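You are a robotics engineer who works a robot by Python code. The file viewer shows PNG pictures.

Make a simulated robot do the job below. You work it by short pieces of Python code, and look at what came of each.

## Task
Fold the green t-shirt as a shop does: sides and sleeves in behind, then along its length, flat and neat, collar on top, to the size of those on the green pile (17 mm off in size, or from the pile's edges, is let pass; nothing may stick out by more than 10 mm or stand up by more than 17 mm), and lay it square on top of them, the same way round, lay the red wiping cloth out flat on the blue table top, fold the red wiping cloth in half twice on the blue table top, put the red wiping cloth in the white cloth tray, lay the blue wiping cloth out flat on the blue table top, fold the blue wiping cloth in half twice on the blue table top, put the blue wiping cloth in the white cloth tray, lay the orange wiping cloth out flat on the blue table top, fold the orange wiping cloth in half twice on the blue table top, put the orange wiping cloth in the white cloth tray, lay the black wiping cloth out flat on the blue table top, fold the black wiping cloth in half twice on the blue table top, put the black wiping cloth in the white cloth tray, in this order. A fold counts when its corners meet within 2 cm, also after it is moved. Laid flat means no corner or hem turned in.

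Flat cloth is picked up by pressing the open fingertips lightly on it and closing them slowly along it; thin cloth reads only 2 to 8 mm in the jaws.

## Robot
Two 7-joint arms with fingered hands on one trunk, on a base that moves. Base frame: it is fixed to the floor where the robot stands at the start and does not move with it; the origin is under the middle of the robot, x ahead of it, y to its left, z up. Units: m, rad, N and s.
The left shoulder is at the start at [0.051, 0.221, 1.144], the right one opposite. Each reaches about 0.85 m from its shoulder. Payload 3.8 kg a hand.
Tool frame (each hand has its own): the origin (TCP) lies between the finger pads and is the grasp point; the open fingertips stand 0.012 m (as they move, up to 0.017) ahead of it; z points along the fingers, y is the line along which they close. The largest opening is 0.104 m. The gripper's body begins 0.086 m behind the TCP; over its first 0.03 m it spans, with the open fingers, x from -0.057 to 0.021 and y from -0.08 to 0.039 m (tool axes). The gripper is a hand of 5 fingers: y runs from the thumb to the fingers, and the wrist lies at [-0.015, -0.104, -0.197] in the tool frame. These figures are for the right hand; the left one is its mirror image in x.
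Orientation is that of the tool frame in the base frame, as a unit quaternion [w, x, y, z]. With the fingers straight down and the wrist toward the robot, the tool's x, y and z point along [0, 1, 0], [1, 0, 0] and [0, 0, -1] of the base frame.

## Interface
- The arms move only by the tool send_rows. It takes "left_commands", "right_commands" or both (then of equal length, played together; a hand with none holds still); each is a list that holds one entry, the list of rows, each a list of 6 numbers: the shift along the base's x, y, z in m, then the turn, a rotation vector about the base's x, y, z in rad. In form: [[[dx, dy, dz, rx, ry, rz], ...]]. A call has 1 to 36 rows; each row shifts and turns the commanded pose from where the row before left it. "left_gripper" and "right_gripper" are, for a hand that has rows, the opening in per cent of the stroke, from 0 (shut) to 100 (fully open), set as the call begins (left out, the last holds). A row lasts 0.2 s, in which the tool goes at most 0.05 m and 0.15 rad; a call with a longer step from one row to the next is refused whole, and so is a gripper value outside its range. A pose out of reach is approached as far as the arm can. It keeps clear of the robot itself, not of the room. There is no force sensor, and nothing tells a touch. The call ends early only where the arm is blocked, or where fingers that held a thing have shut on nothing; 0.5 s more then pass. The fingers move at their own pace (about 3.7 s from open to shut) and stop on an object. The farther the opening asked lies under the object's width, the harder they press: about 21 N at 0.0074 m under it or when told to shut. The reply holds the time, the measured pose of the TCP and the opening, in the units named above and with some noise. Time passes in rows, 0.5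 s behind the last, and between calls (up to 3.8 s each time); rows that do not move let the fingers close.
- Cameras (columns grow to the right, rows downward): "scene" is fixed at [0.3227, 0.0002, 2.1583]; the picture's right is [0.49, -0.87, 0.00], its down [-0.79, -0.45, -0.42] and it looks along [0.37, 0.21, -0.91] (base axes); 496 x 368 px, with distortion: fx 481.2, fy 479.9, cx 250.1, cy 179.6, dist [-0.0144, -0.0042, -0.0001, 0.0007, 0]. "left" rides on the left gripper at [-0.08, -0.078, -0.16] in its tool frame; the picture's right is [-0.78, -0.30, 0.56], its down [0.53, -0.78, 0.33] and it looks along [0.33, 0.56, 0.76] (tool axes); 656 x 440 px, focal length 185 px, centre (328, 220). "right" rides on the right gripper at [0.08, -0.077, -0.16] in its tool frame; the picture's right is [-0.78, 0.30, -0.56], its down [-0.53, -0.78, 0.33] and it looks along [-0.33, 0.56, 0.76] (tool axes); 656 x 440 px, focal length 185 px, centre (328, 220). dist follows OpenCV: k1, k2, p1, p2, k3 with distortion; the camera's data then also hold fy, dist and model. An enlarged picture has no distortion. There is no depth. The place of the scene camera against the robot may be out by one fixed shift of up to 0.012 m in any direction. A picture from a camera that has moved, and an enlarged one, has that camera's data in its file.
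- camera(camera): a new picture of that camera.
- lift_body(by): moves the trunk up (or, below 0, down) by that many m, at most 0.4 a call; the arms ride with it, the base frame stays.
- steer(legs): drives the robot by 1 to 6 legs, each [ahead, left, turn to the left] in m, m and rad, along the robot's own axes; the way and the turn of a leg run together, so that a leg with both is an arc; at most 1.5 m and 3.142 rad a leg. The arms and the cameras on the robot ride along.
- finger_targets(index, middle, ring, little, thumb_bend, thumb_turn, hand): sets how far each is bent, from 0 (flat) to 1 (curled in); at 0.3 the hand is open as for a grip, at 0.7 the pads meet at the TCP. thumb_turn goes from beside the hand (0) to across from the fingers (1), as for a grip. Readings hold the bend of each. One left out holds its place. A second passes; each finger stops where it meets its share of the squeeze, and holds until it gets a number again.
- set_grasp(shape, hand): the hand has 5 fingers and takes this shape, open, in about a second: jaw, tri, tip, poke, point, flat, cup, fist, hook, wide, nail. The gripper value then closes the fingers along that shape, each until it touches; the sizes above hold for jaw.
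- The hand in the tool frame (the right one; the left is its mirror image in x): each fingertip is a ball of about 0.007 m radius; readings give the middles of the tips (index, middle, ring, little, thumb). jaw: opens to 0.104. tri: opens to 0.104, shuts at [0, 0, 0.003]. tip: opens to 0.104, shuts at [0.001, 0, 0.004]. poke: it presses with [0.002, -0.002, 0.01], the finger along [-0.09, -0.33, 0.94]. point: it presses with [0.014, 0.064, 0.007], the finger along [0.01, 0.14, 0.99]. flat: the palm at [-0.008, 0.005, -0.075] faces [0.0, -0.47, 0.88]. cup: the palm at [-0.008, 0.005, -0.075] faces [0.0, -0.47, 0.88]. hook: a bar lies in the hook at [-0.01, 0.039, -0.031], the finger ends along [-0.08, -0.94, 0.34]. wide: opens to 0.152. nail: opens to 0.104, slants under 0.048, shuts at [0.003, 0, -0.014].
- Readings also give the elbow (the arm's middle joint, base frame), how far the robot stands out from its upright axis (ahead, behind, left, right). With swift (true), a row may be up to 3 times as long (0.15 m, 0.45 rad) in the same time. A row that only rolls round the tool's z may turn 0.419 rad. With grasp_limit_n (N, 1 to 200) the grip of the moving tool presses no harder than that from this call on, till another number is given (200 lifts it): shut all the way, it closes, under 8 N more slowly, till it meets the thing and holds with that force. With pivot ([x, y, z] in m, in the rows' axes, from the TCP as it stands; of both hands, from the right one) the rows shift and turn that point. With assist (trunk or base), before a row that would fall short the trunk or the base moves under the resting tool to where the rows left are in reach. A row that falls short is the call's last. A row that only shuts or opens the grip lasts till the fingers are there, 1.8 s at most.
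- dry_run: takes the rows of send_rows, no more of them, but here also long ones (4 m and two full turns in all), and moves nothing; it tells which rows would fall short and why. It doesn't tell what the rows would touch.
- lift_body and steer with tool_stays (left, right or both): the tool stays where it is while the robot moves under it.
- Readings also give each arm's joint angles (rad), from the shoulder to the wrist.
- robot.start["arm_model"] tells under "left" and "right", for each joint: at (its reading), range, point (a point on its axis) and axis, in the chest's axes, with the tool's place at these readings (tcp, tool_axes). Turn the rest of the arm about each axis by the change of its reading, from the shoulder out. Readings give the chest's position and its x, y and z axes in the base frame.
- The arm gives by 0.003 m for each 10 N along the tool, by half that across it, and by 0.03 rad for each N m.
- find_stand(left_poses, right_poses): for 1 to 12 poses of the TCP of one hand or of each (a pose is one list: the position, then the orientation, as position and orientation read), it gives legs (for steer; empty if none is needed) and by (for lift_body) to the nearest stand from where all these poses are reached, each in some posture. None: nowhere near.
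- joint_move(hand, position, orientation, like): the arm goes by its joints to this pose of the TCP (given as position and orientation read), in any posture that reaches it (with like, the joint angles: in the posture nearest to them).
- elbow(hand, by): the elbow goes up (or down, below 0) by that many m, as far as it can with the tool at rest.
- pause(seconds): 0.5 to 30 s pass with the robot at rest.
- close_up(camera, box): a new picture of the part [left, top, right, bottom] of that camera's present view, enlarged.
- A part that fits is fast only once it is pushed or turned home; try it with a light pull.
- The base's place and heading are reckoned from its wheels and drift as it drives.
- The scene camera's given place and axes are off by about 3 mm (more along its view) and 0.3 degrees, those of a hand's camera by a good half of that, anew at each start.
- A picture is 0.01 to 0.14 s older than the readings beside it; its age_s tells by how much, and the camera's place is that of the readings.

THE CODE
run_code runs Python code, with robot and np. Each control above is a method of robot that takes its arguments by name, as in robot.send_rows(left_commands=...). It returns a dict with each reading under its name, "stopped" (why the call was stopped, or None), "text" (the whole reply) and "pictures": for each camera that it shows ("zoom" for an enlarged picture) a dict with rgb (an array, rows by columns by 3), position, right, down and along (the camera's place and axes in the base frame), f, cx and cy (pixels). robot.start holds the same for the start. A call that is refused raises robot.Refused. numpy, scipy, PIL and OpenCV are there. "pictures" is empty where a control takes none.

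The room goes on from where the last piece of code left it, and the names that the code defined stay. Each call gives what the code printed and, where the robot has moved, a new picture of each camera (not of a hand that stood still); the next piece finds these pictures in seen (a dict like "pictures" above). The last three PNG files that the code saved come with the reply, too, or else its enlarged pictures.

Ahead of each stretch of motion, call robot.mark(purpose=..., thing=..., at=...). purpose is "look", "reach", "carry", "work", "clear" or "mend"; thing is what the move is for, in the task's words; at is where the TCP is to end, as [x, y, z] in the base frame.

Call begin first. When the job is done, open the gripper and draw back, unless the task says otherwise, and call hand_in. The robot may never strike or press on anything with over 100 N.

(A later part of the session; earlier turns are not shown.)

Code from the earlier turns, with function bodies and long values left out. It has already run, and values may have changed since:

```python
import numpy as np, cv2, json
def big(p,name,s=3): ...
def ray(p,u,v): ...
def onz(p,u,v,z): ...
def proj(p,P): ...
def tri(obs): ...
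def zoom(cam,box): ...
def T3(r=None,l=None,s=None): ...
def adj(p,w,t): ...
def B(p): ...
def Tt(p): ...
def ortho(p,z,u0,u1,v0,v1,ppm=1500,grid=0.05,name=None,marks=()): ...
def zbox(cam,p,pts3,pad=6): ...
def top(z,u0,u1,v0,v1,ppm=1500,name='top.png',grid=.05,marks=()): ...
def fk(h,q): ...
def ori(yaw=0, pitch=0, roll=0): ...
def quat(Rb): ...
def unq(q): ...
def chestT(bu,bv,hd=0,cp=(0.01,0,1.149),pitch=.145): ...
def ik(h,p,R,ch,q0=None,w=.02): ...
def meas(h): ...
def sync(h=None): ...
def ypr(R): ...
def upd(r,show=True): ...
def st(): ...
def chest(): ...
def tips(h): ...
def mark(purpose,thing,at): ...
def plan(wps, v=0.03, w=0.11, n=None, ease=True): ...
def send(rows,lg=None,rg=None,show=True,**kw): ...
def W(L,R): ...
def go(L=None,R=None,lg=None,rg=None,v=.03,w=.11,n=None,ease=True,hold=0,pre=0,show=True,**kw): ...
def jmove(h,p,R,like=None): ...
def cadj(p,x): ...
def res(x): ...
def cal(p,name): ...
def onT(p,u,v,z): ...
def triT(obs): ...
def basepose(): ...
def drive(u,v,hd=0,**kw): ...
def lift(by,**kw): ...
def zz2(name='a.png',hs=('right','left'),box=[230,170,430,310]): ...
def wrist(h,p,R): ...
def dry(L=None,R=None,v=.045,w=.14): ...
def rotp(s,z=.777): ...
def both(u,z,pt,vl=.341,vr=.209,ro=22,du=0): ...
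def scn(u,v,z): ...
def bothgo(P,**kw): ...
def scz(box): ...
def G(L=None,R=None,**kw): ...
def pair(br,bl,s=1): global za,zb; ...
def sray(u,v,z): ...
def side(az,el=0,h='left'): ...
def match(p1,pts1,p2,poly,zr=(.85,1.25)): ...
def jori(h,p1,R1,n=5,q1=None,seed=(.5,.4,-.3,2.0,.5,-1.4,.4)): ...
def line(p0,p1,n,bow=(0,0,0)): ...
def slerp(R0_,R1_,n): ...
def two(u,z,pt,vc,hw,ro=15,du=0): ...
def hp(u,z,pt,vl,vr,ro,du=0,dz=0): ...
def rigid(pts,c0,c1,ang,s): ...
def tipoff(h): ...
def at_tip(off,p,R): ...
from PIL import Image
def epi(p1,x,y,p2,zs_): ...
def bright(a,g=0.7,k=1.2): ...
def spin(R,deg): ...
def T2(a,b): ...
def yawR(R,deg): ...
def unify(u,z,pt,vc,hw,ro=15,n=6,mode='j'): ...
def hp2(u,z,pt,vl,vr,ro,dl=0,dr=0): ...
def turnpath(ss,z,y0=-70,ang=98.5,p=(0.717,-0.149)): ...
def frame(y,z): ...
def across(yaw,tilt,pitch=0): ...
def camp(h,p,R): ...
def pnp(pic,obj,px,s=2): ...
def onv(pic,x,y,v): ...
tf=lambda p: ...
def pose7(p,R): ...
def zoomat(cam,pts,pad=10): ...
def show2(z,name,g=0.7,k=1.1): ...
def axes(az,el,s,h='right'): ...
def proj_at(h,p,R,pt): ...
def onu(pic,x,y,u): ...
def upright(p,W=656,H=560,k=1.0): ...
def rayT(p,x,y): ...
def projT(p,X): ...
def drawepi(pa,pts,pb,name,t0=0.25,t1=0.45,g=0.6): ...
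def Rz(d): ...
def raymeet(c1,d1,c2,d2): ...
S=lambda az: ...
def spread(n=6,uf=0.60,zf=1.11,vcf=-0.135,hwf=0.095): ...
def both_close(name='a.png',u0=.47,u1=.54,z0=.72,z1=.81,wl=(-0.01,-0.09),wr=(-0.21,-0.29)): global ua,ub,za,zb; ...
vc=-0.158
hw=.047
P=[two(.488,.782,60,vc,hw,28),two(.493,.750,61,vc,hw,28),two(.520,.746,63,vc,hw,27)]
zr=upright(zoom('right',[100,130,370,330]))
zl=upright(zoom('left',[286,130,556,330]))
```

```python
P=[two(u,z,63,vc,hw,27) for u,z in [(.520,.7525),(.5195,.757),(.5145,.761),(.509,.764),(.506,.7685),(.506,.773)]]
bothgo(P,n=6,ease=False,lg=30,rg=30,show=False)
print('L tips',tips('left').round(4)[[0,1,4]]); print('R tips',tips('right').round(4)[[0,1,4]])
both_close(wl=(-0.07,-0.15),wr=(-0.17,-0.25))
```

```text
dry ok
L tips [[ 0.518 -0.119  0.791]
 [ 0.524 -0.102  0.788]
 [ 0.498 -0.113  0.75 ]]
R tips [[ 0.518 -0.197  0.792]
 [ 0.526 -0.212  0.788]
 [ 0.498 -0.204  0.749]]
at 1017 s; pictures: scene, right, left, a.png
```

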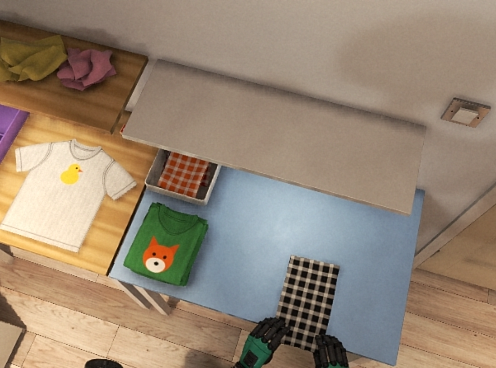

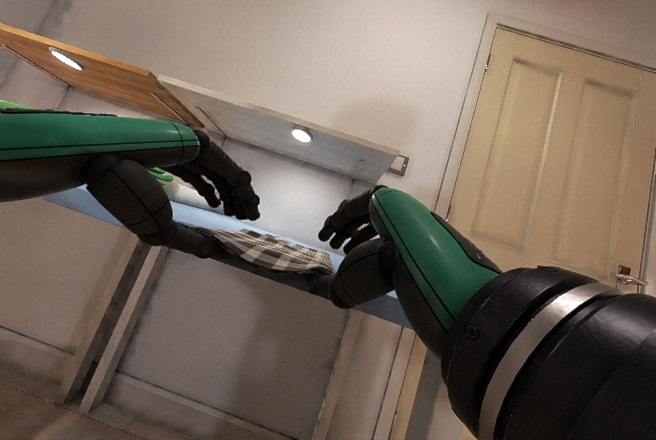

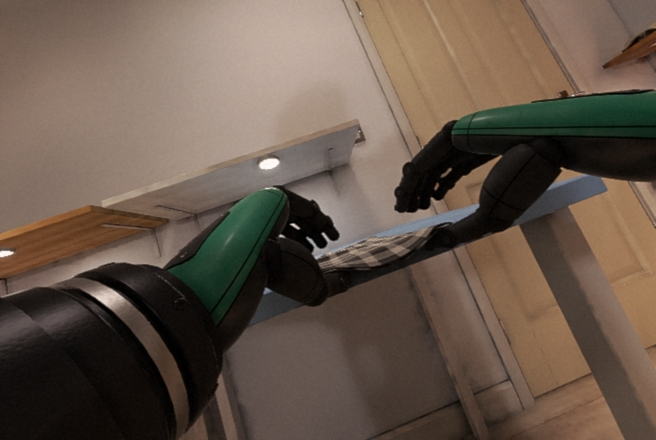

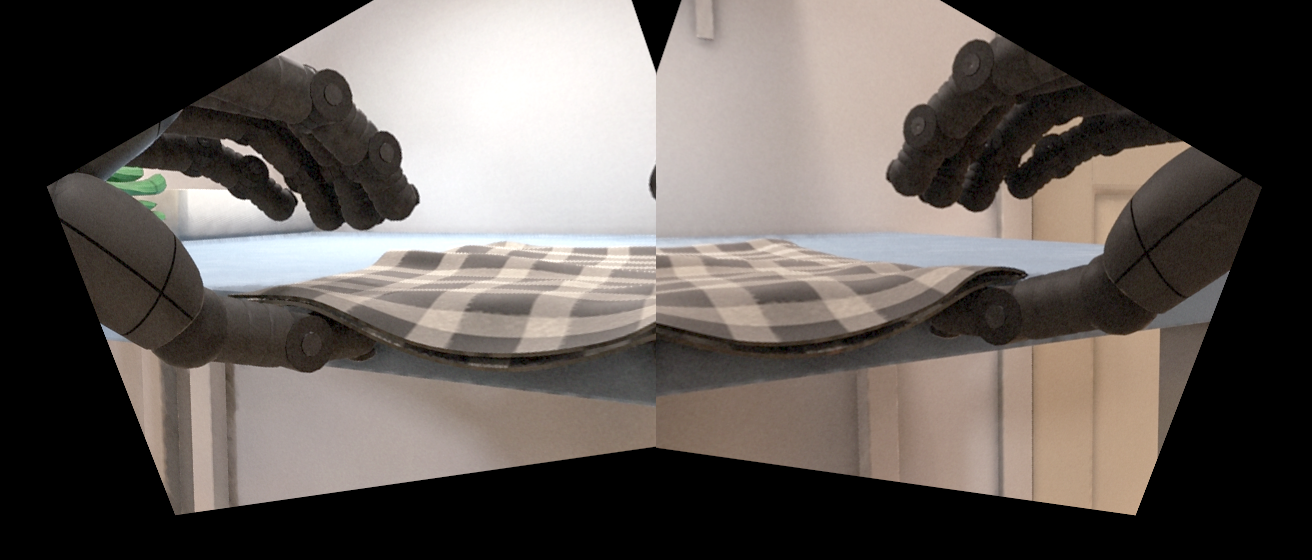

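```python
P=[two(u,z,63,vc,hw,27) for u,z in [(.5065,.776),(.507,.777),(.507,.777)]]
bothgo(P,n=6,ease=False,lg=0,rg=0,hold=2,show=False)
st()
both_close(wl=(-0.07,-0.15),wr=(-0.17,-0.25))
zz=top(0.760,0.46,0.80,-0.30,0.02,2400,'top.png',grid=.02)
```

```text
dry ok
l [ 0.506 -0.111  0.776] [ -0.2  62.7 -26.7] err [-1.  -0.1 -1.3] w 0.0 elb [0.243 0.289 0.887] q [ 0.47  0.86 -1.47  2.08 -1.62 -1.12  2.25]
r [ 0.507 -0.204  0.776] [ 0.5 62.9 26.6] err [-0.2  0.8 -0.8] w 0.0 elb [ 0.004 -0.378  0.862] q [-0.56  0.09 -0.19  2.12 -0.43  0.46  0.57]
at 1020 s; pictures: scene, right, left, a.png, top.png
```

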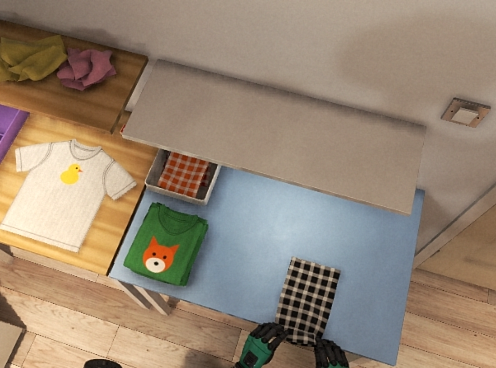

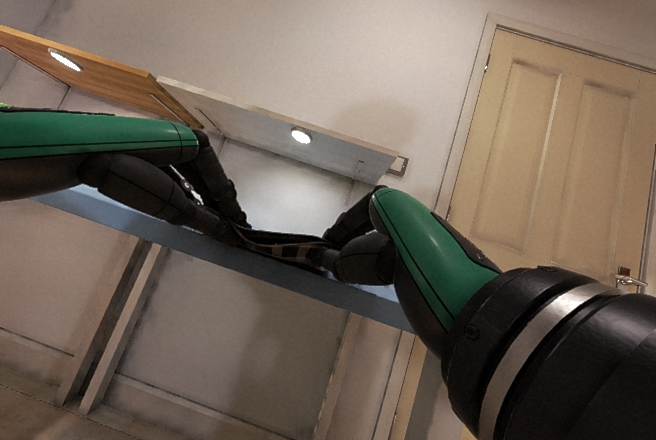

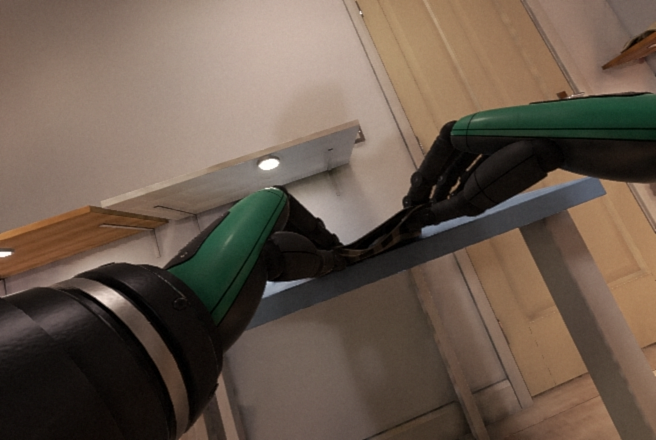

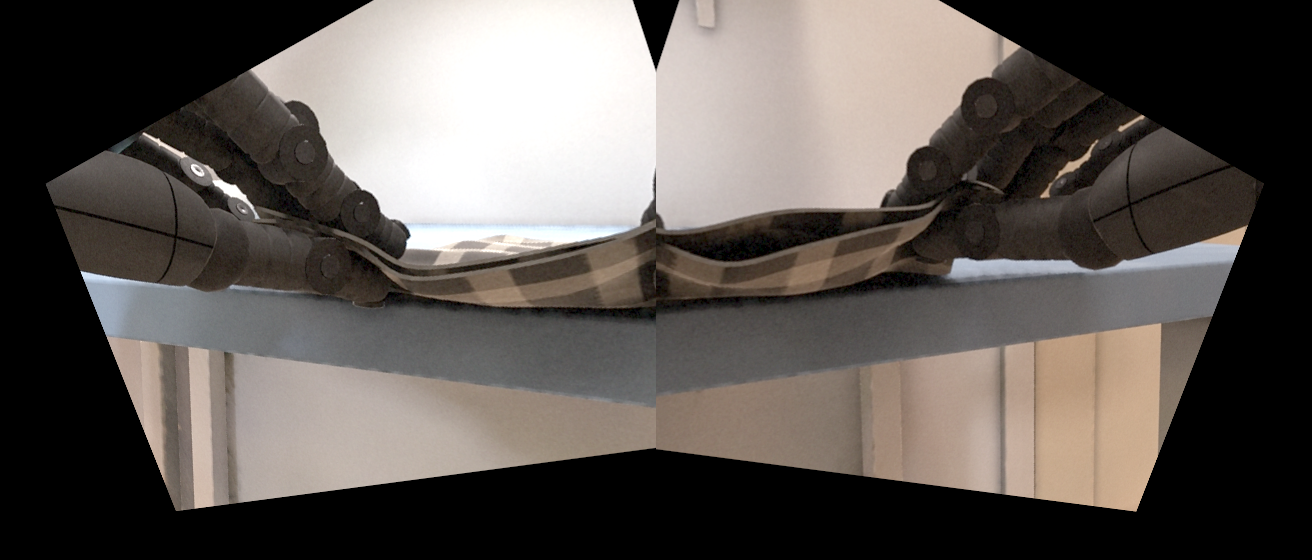

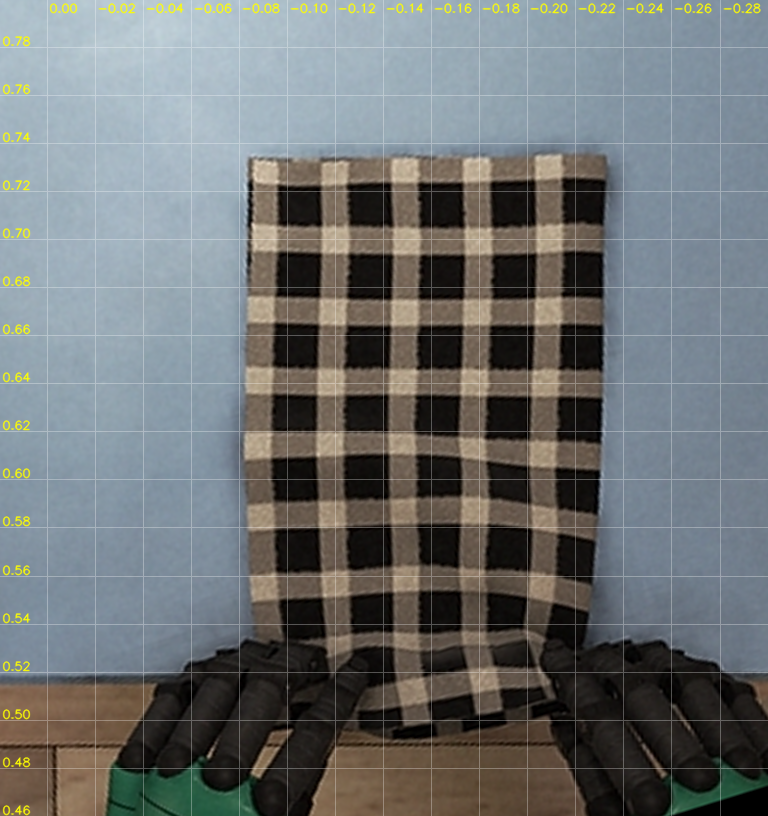

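```python
mark('work','black wiping cloth',(0.70,vc+hw,0.795))
P=[two(u,z,pt,vc,hw+d,26) for u,z,pt,d in [(.508,.785,61,0),(.52,.797,55,.001),(.55,.821,42,.002),(.595,.843,20,.002),(.643,.838,-2,.002),(.678,.815,-16,.002),(.692,.800,-23,.002)]]
bothgo(P,v=.018,w=.10,show=False)
st()
zz=top(0.763,0.56,0.80,-0.30,0.0,3000,'top.png',grid=.02)
both_close('a.png',u0=.59,u1=.75,z0=.755,z1=.81,wl=(-0.07,-0.16),wr=(-0.16,-0.25))
```

```text
dry ok
l [ 0.693 -0.11   0.799] [ -0.  -23.1 -26.1] err [ 1.4 -0.8 -0.9] w 0.0 elb [0.421 0.209 0.969] q [ 1.25  0.52 -1.1   1.48  1.14 -1.24  1.04]
r [ 0.693 -0.206  0.799] [ -0.3 -23.1  25.7] err [ 0.7  1.1 -1.1] w 0.0 elb [ 0.378 -0.419  0.88 ] q [ 0.84  0.26 -0.4   1.53  0.7  -1.61  0.71]
at 1024 s; pictures: scene, right, left, top.png, a.png
```

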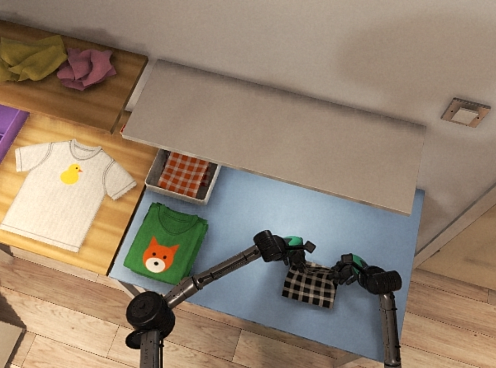

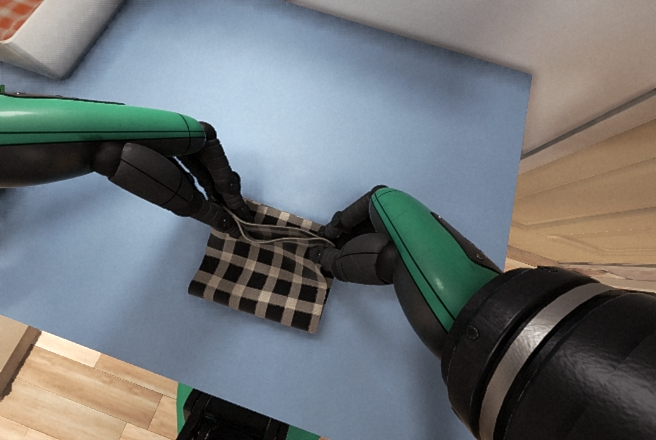

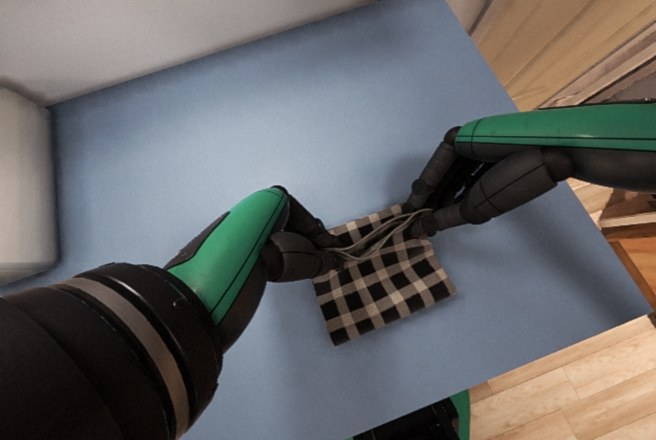

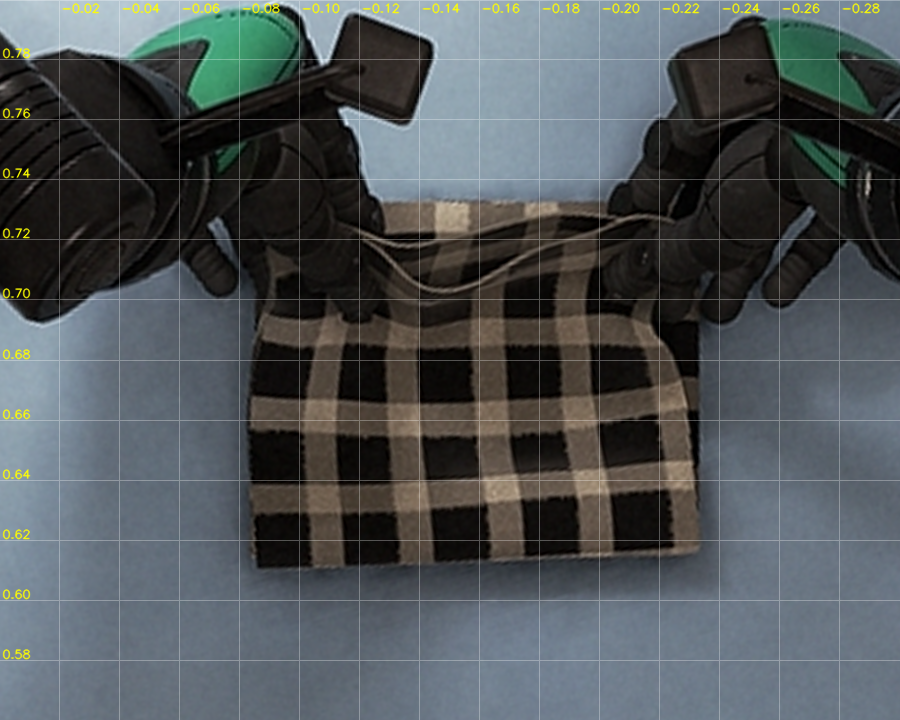

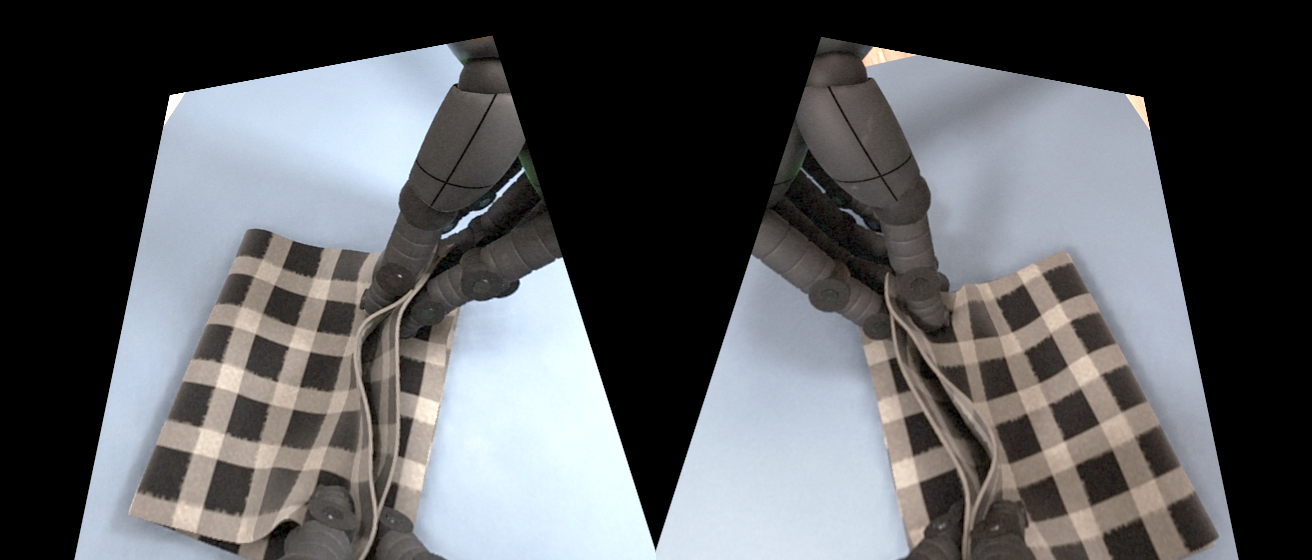

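```python
a,b=vc+hw+.002,vc-hw-.003
bothgo([hp2(.699,.787,-25,a,b,26,dl=.002,dr=-.002)],v=.007,show=False); st()
zz=top(0.763,0.56,0.80,-0.30,0.0,3000,'top.png',grid=.02)
both_close('a.png',u0=.59,u1=.75,z0=.755,z1=.81,wl=(-0.07,-0.16),wr=(-0.16,-0.25))
```

```text
dry ok
l [ 0.701 -0.11   0.786] [ -0.1 -25.  -26.2] err [ 0.4 -1.  -0.8] w 0.0 elb [0.425 0.2   0.967] q [ 1.25  0.48 -1.1   1.39  1.17 -1.24  0.99]
r [ 0.698 -0.208  0.786] [ -0.2 -25.   25.8] err [ 1.3  0.3 -0.6] w 0.0 elb [ 0.382 -0.415  0.882] q [ 0.86  0.25 -0.41  1.46  0.7  -1.59  0.68]
at 1025 s; pictures: scene, right, left, top.png, a.png
```

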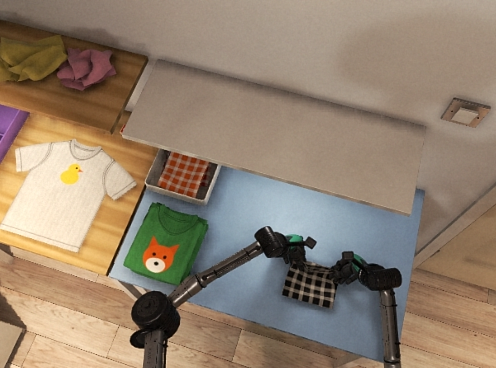

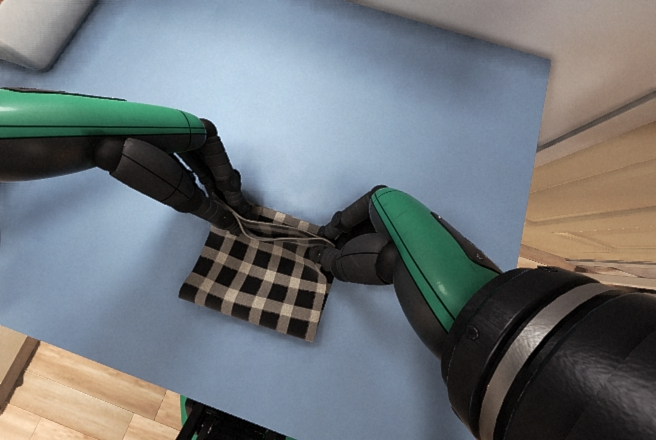

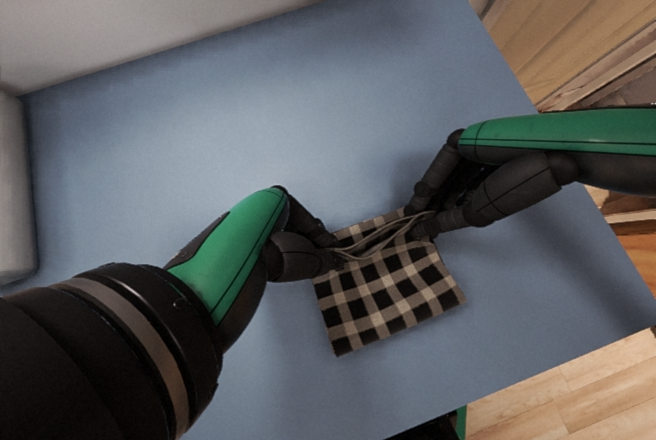

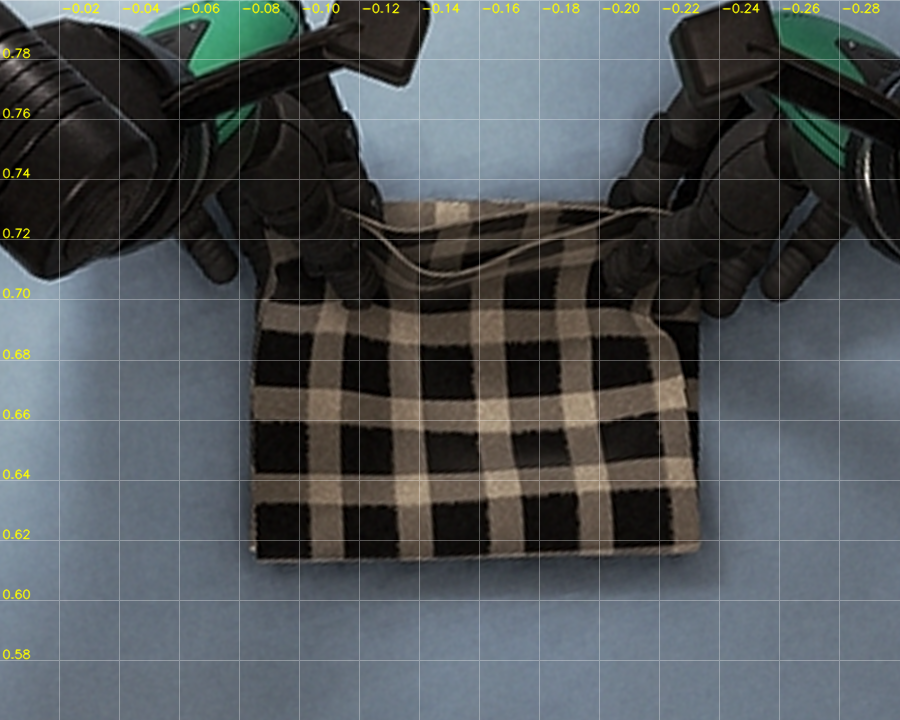

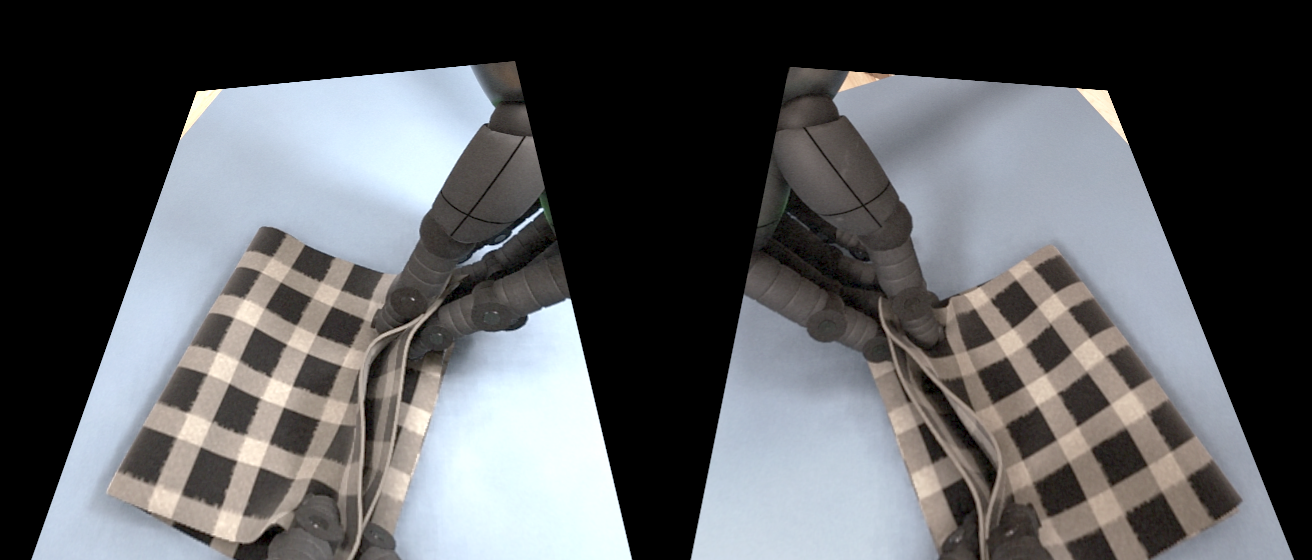

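```python
mark('work','black wiping cloth',(0.692,a,0.787))
bothgo([hp2(.695,.790,-25,a,b,26,dl=.002,dr=-.002),hp2(.690,.787,-25,a,b,26,dl=.003,dr=-.002)],v=.004,show=False)
zz=top(0.763,0.56,0.80,-0.30,0.0,3000,'top.png',grid=.02)
both_close('a.png',u0=.59,u1=.75,z0=.755,z1=.81,wl=(-0.07,-0.16),wr=(-0.16,-0.25))
```

```text
dry ok
at 1028 s; pictures: scene, right, left, top.png, a.png
```

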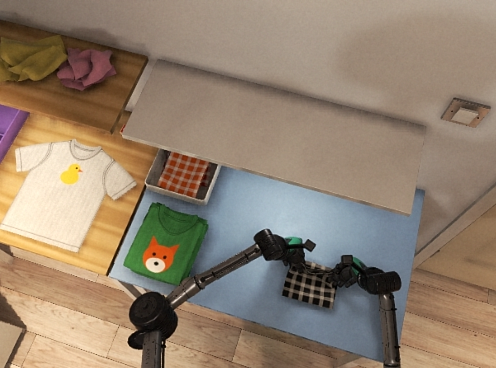

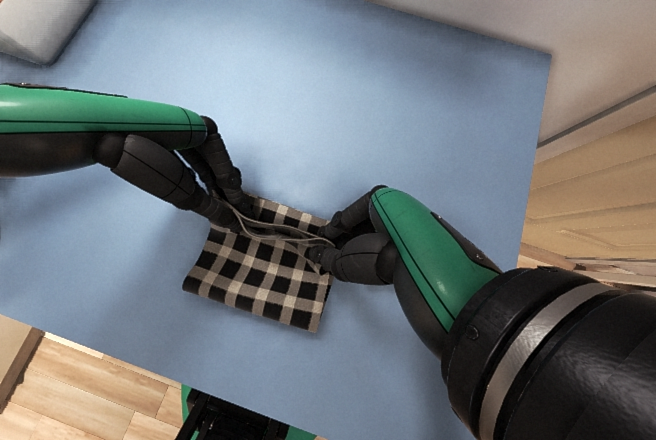

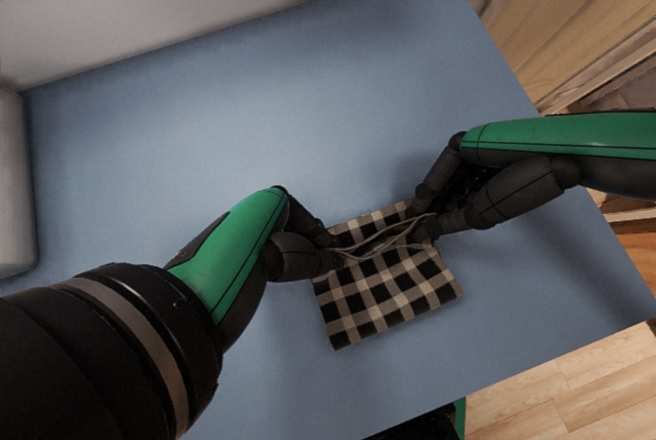

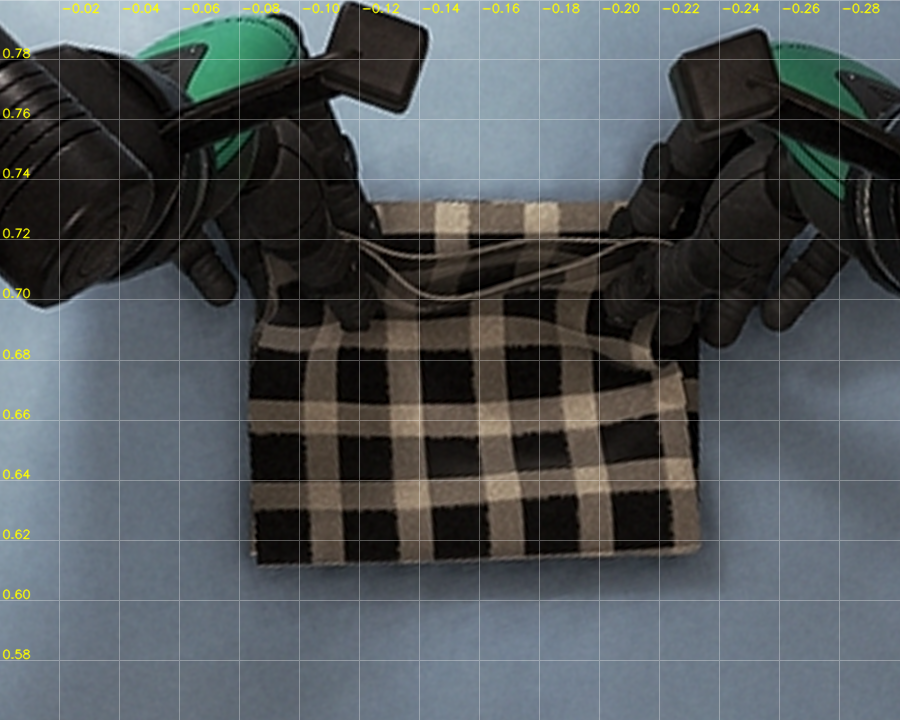

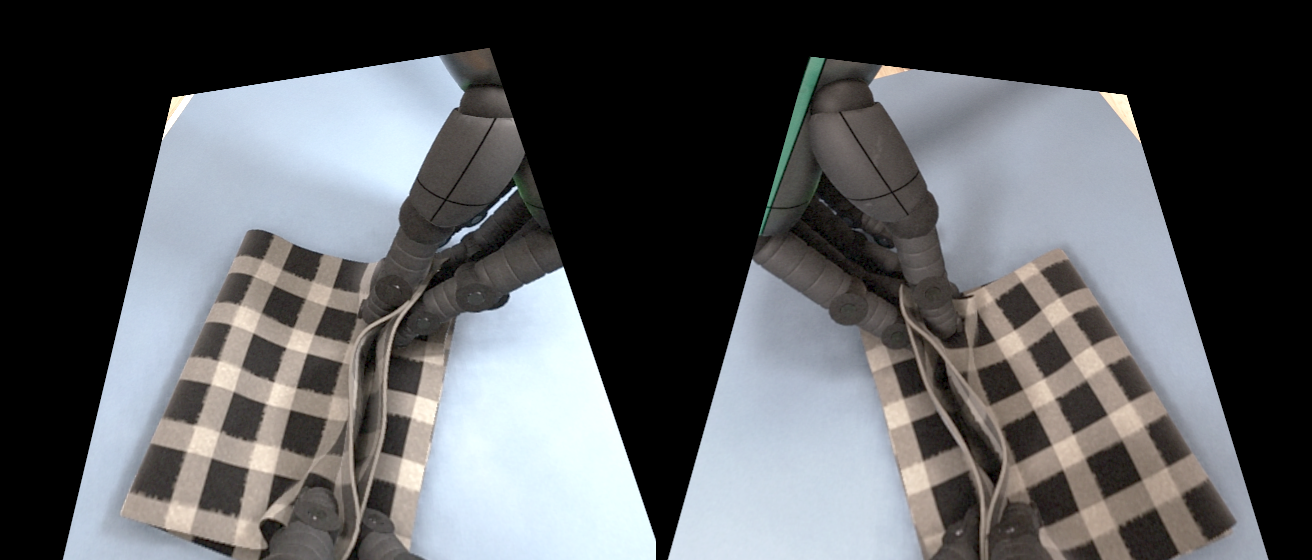

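```python
mark('clear','black wiping cloth',(0.76,a,0.83))
P=[hp(.700,.789,-22,a,b,26),hp(.724,.791,-10,a,b,26),hp(.750,.793,0,a,b,26),hp(.765,.80,3,a,b,26),hp(.765,.83,5,a,b,26)]
bothgo(P,v=.011,lg=26,rg=26,pre=4,show=False)
st()
zz=top(0.765,0.56,0.80,-0.30,0.0,3000,'top.png',grid=.02)
both_close('a.png',u0=.59,u1=.77,z0=.755,z1=.78,wl=(-0.07,-0.16),wr=(-0.16,-0.25))
```

```text
dry ok
l [ 0.766 -0.109  0.829] [ -0.    4.8 -25.8] err [ 0.8  0.1 -1.2] w 0.0272 elb [0.413 0.22  0.965] q [ 1.22  0.56 -1.11  1.56  0.75 -0.92  1.09]
r [ 0.765 -0.208  0.83 ] [ 0.1  4.6 25.7] err [ 0.3  0.1 -0.3] w 0.0283 elb [ 0.365 -0.426  0.871] q [ 0.79  0.28 -0.4   1.6   0.54 -1.19  0.58]
at 1032 s; pictures: scene, right, left, top.png, a.png
```

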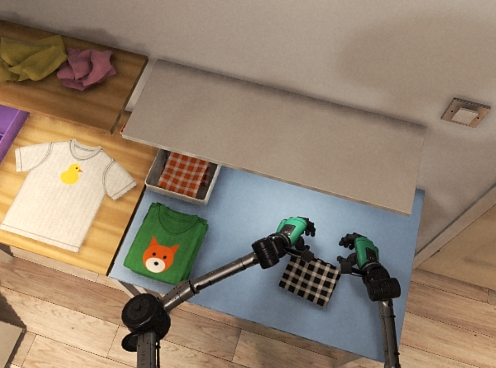

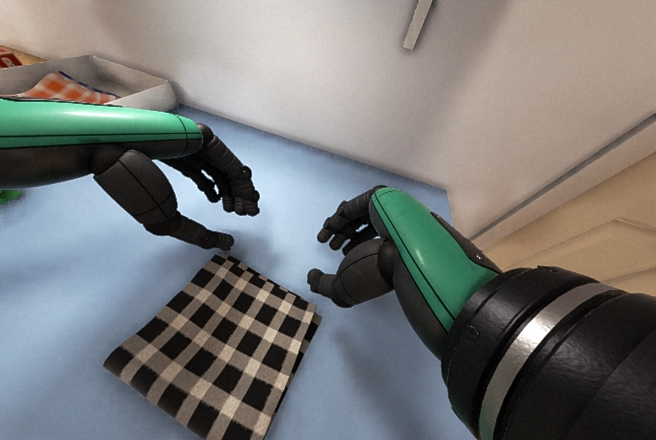

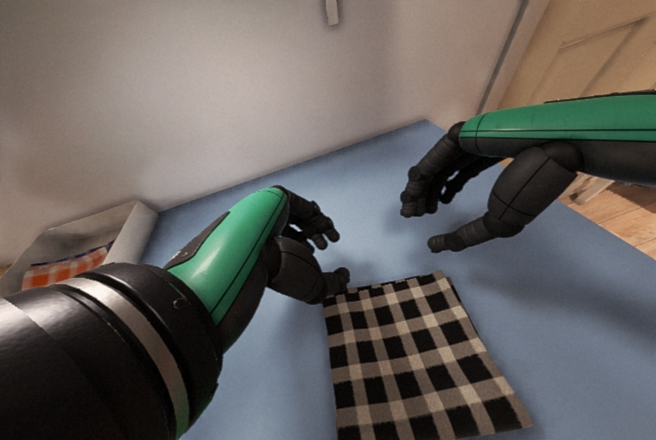

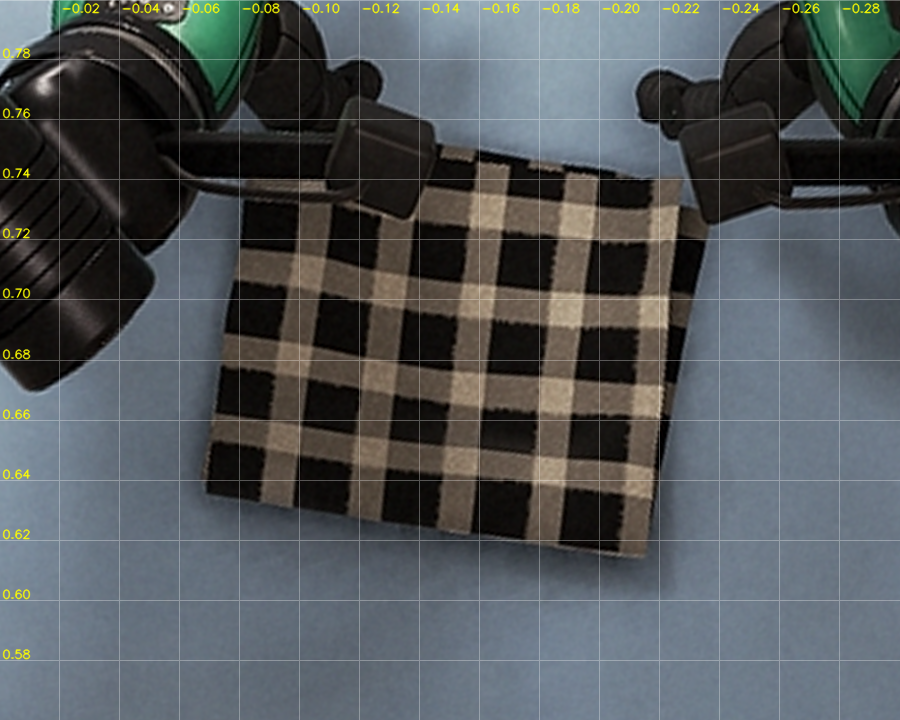

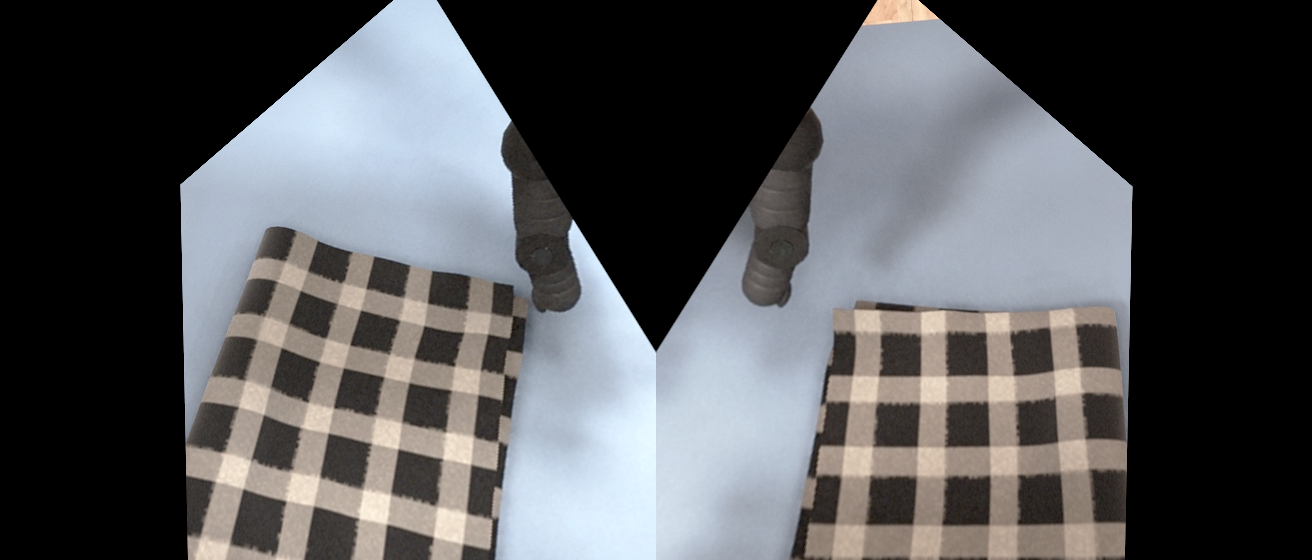

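```python
zr=upright(zoomat('right',[(0.72,-0.06,0.76),(0.78,-0.06,0.76),(0.72,-0.25,0.76),(0.77,-0.25,0.76)],4))
zl=upright(zoomat('left',[(0.72,-0.06,0.76),(0.78,-0.06,0.76),(0.72,-0.25,0.76),(0.77,-0.25,0.76)],4))
show2(zr,'r.png');show2(zl,'l.png')
```

```text
at 1032 s; pictures: r.png, l.png
```

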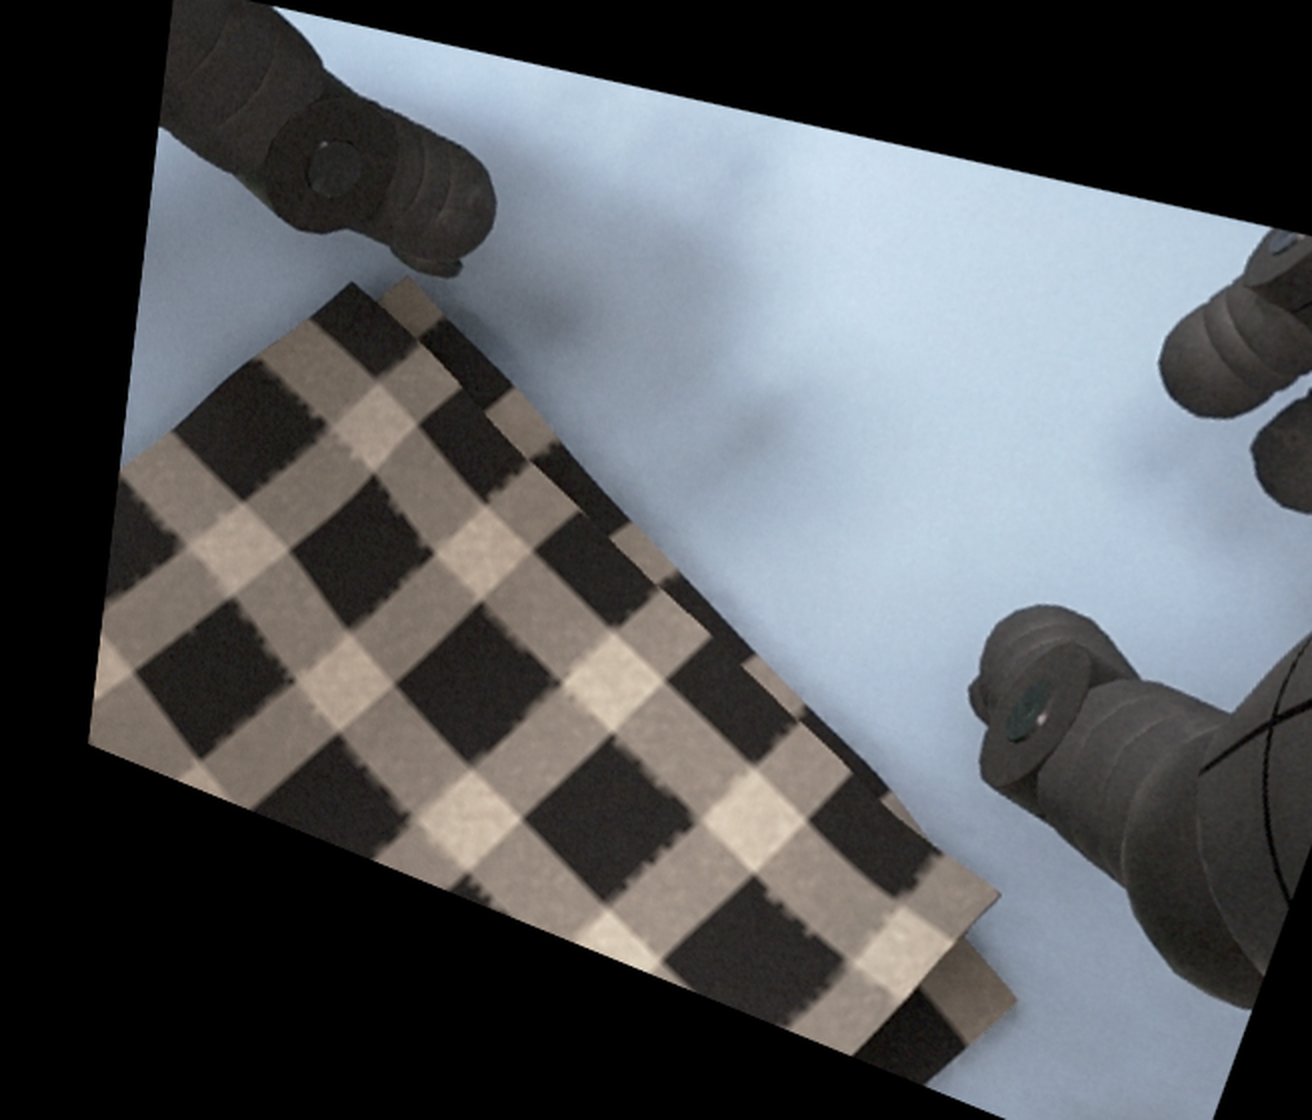

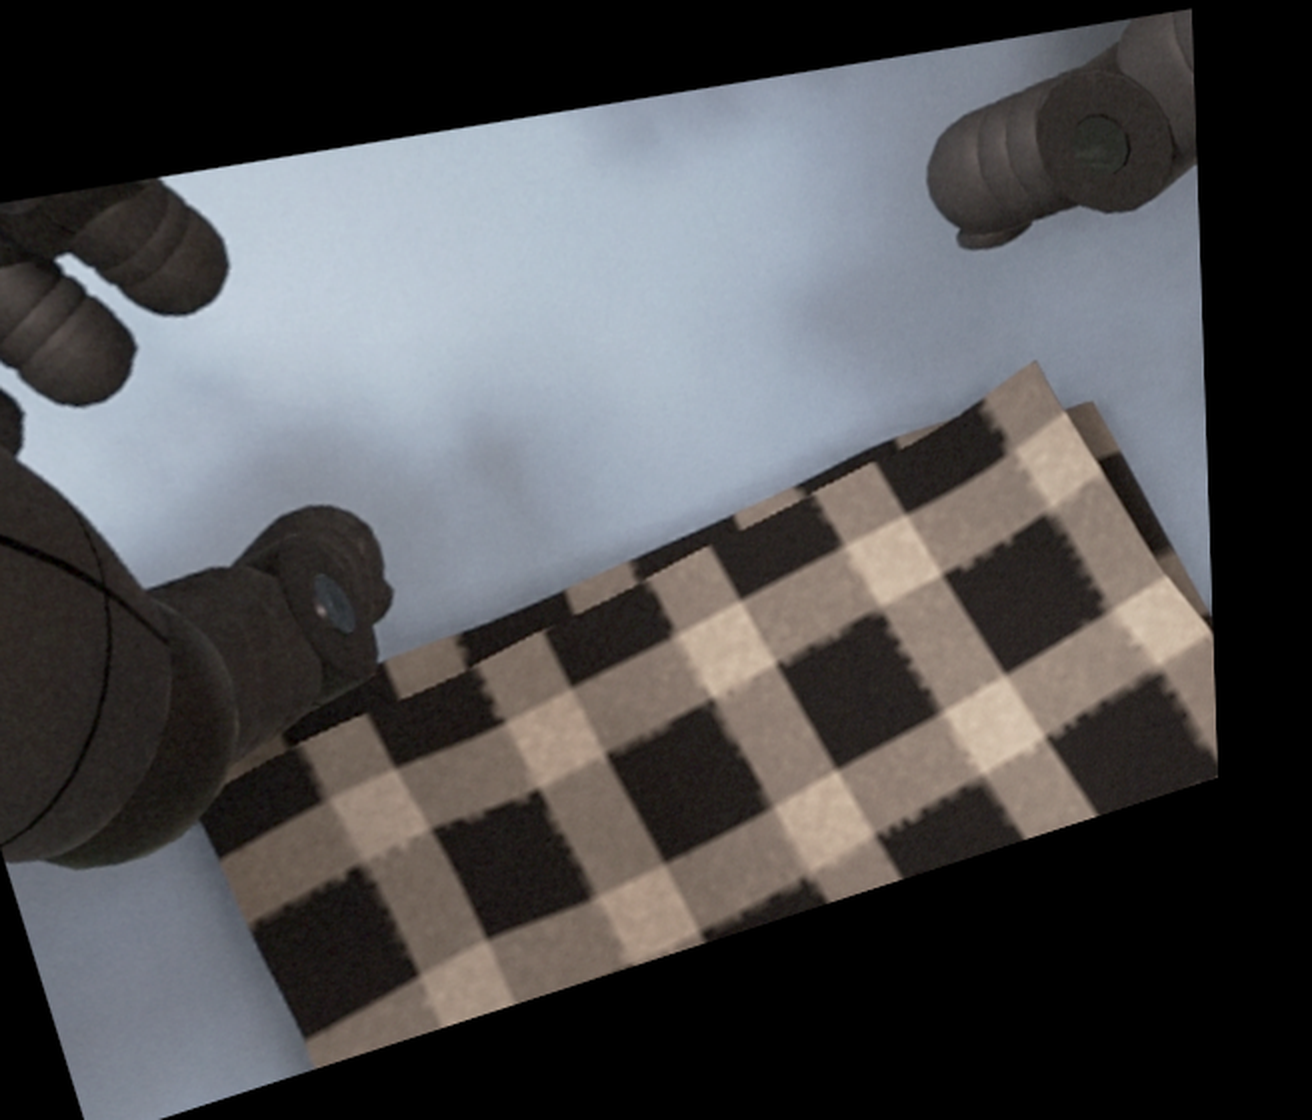

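```python
print('top right',T2((1000,896),(1036,361)))
print('bot right',T2((1018,1000),(1092,402)))
print('bot right stripe',T2((967,1044),(1116,452)))
print('D stripe',T2((374,430),(372,815)), T2((484,550),(555,738)))
print('C',T2((514,388),(383,662)))
for n,p,z in [('D corner',(352,283),.768),('C corner',(409,276),.765)]:
    print(n,onT(zr,p[0]/2,p[1]/2,z).round(4))
print(Tt(zr['position']).round(3),Tt(zl['position']).round(3))
```

```text
top right ([0.73, -0.222, 0.776], np.float64(1.7))
bot right ([0.723, -0.234, 0.757], np.float64(2.5))
bot right stripe ([0.714, -0.232, 0.756], np.float64(1.7))
D stripe ([0.731, -0.099, 0.759], np.float64(1.0)) ([0.726, -0.128, 0.762], np.float64(1.3))
C ([0.751, -0.113, 0.762], np.float64(0.4))
D corner [ 0.746 -0.081  0.768]
C corner [ 0.754 -0.086  0.765]
[ 0.673 -0.207  1.002] [ 0.674 -0.111  1.002]
at 1032 s; pictures: none, as the robot has not moved
```

```python
for n,a_,b_ in [('edge: stripe5 left',(932,855),(983,403)),('X5',(903,950),(1057,458)),('edge stripe4 right',(850,772),(877,464)),('X4',(757,820),(897,556)),('X3',(612,680),(727,649)),('X4b',(610,955),(995,721)),('X3b',(470,820),(826,821)),('right edge black start',(921,988),(1097,460))]:
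    print(n,T2(a_,b_))
zr=upright(zoomat('right',[(0.60,-0.18,0.76),(0.75,-0.18,0.76),(0.60,-0.25,0.76),(0.75,-0.25,0.76)],4))
zl=upright(zoomat('left',[(0.60,-0.18,0.76),(0.75,-0.18,0.76),(0.60,-0.25,0.76),(0.75,-0.25,0.76)],4))
Image.fromarray(np.hstack([bright(zr['rgb'],.7,1.1),bright(zl['rgb'],.7,1.1)])).save('a.png')
```

```text
edge: stripe5 left ([0.729, -0.211, 0.774], np.float64(0.9))
X5 ([0.716, -0.216, 0.772], np.float64(1.7))
edge stripe4 right ([0.733, -0.195, 0.765], np.float64(2.1))
X4 ([0.719, -0.188, 0.764], np.float64(1.6))
X3 ([0.722, -0.158, 0.763], np.float64(1.4))
X4b ([0.689, -0.184, 0.764], np.float64(2.5))
X3b ([0.692, -0.155, 0.76], np.float64(1.6))
right edge black start ([0.713, -0.221, 0.772], np.float64(3.5))
at 1032 s; pictures: a.png
```

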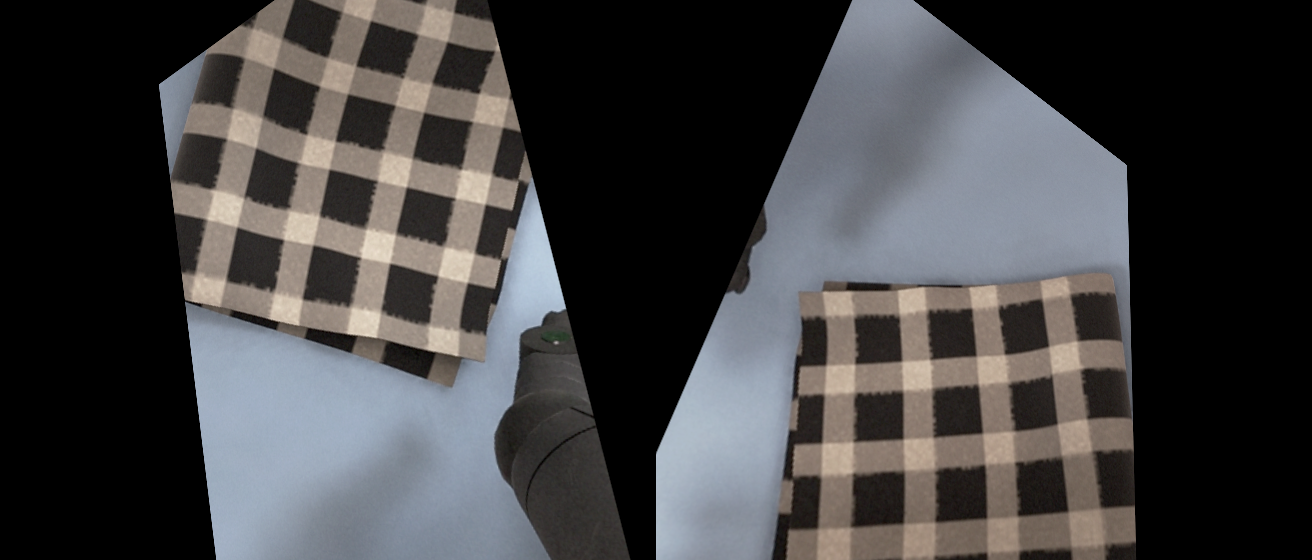

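```python
pc=np.array([0.691,-0.149])
Lp=[((0.70,-0.03,0.86),ori(0,18,-25)),((0.59,-0.005,0.85),ori(0,40,-25)),((0.49,-0.015,0.81),ori(0,56,-25))]
Rp=[((0.745,-0.20,0.835),ori(-2,3,20)),((0.71,-0.17,0.82),ori(-5,1,8)),((pc[0],pc[1],0.798),ori(-7.7,-1.2,0))]
mark('reach','black wiping cloth',(pc[0],pc[1],0.772))
G(Lp,Rp,lg=58,rg=56,v=.03,w=.11,show=False); st()
print(tips('right').round(4))
z1=upright(zoomat('left',[(0.60,-0.06,0.756),(0.76,-0.06,0.756),(0.60,-0.25,0.81),(0.75,-0.25,0.756)],4))
show2(z1,'l.png',.6,1.2)
```

```text
dry ok
l [ 0.49  -0.016  0.809] [  0.   55.9 -25.2] err [ 0.2 -1.2 -0.7] w 0.0605 elb [0.178 0.353 0.969] q [ 0.04  1.23 -1.01  2.36 -1.59 -0.98  2.36]
r [ 0.692 -0.148  0.797] [-7.8 -1.3 -0.3] err [ 0.5  0.5 -0.9] w 0.0571 elb [ 0.396 -0.394  0.892] q [ 0.95  0.21 -0.86  1.66  0.18 -1.64  0.97]
[[ 0.728 -0.148  0.793]
 [ 0.726 -0.165  0.793]
 [ 0.724 -0.181  0.795]
 [ 0.726 -0.195  0.809]
 [ 0.655 -0.143  0.795]]
at 1035 s; pictures: scene, right, left, l.png
```

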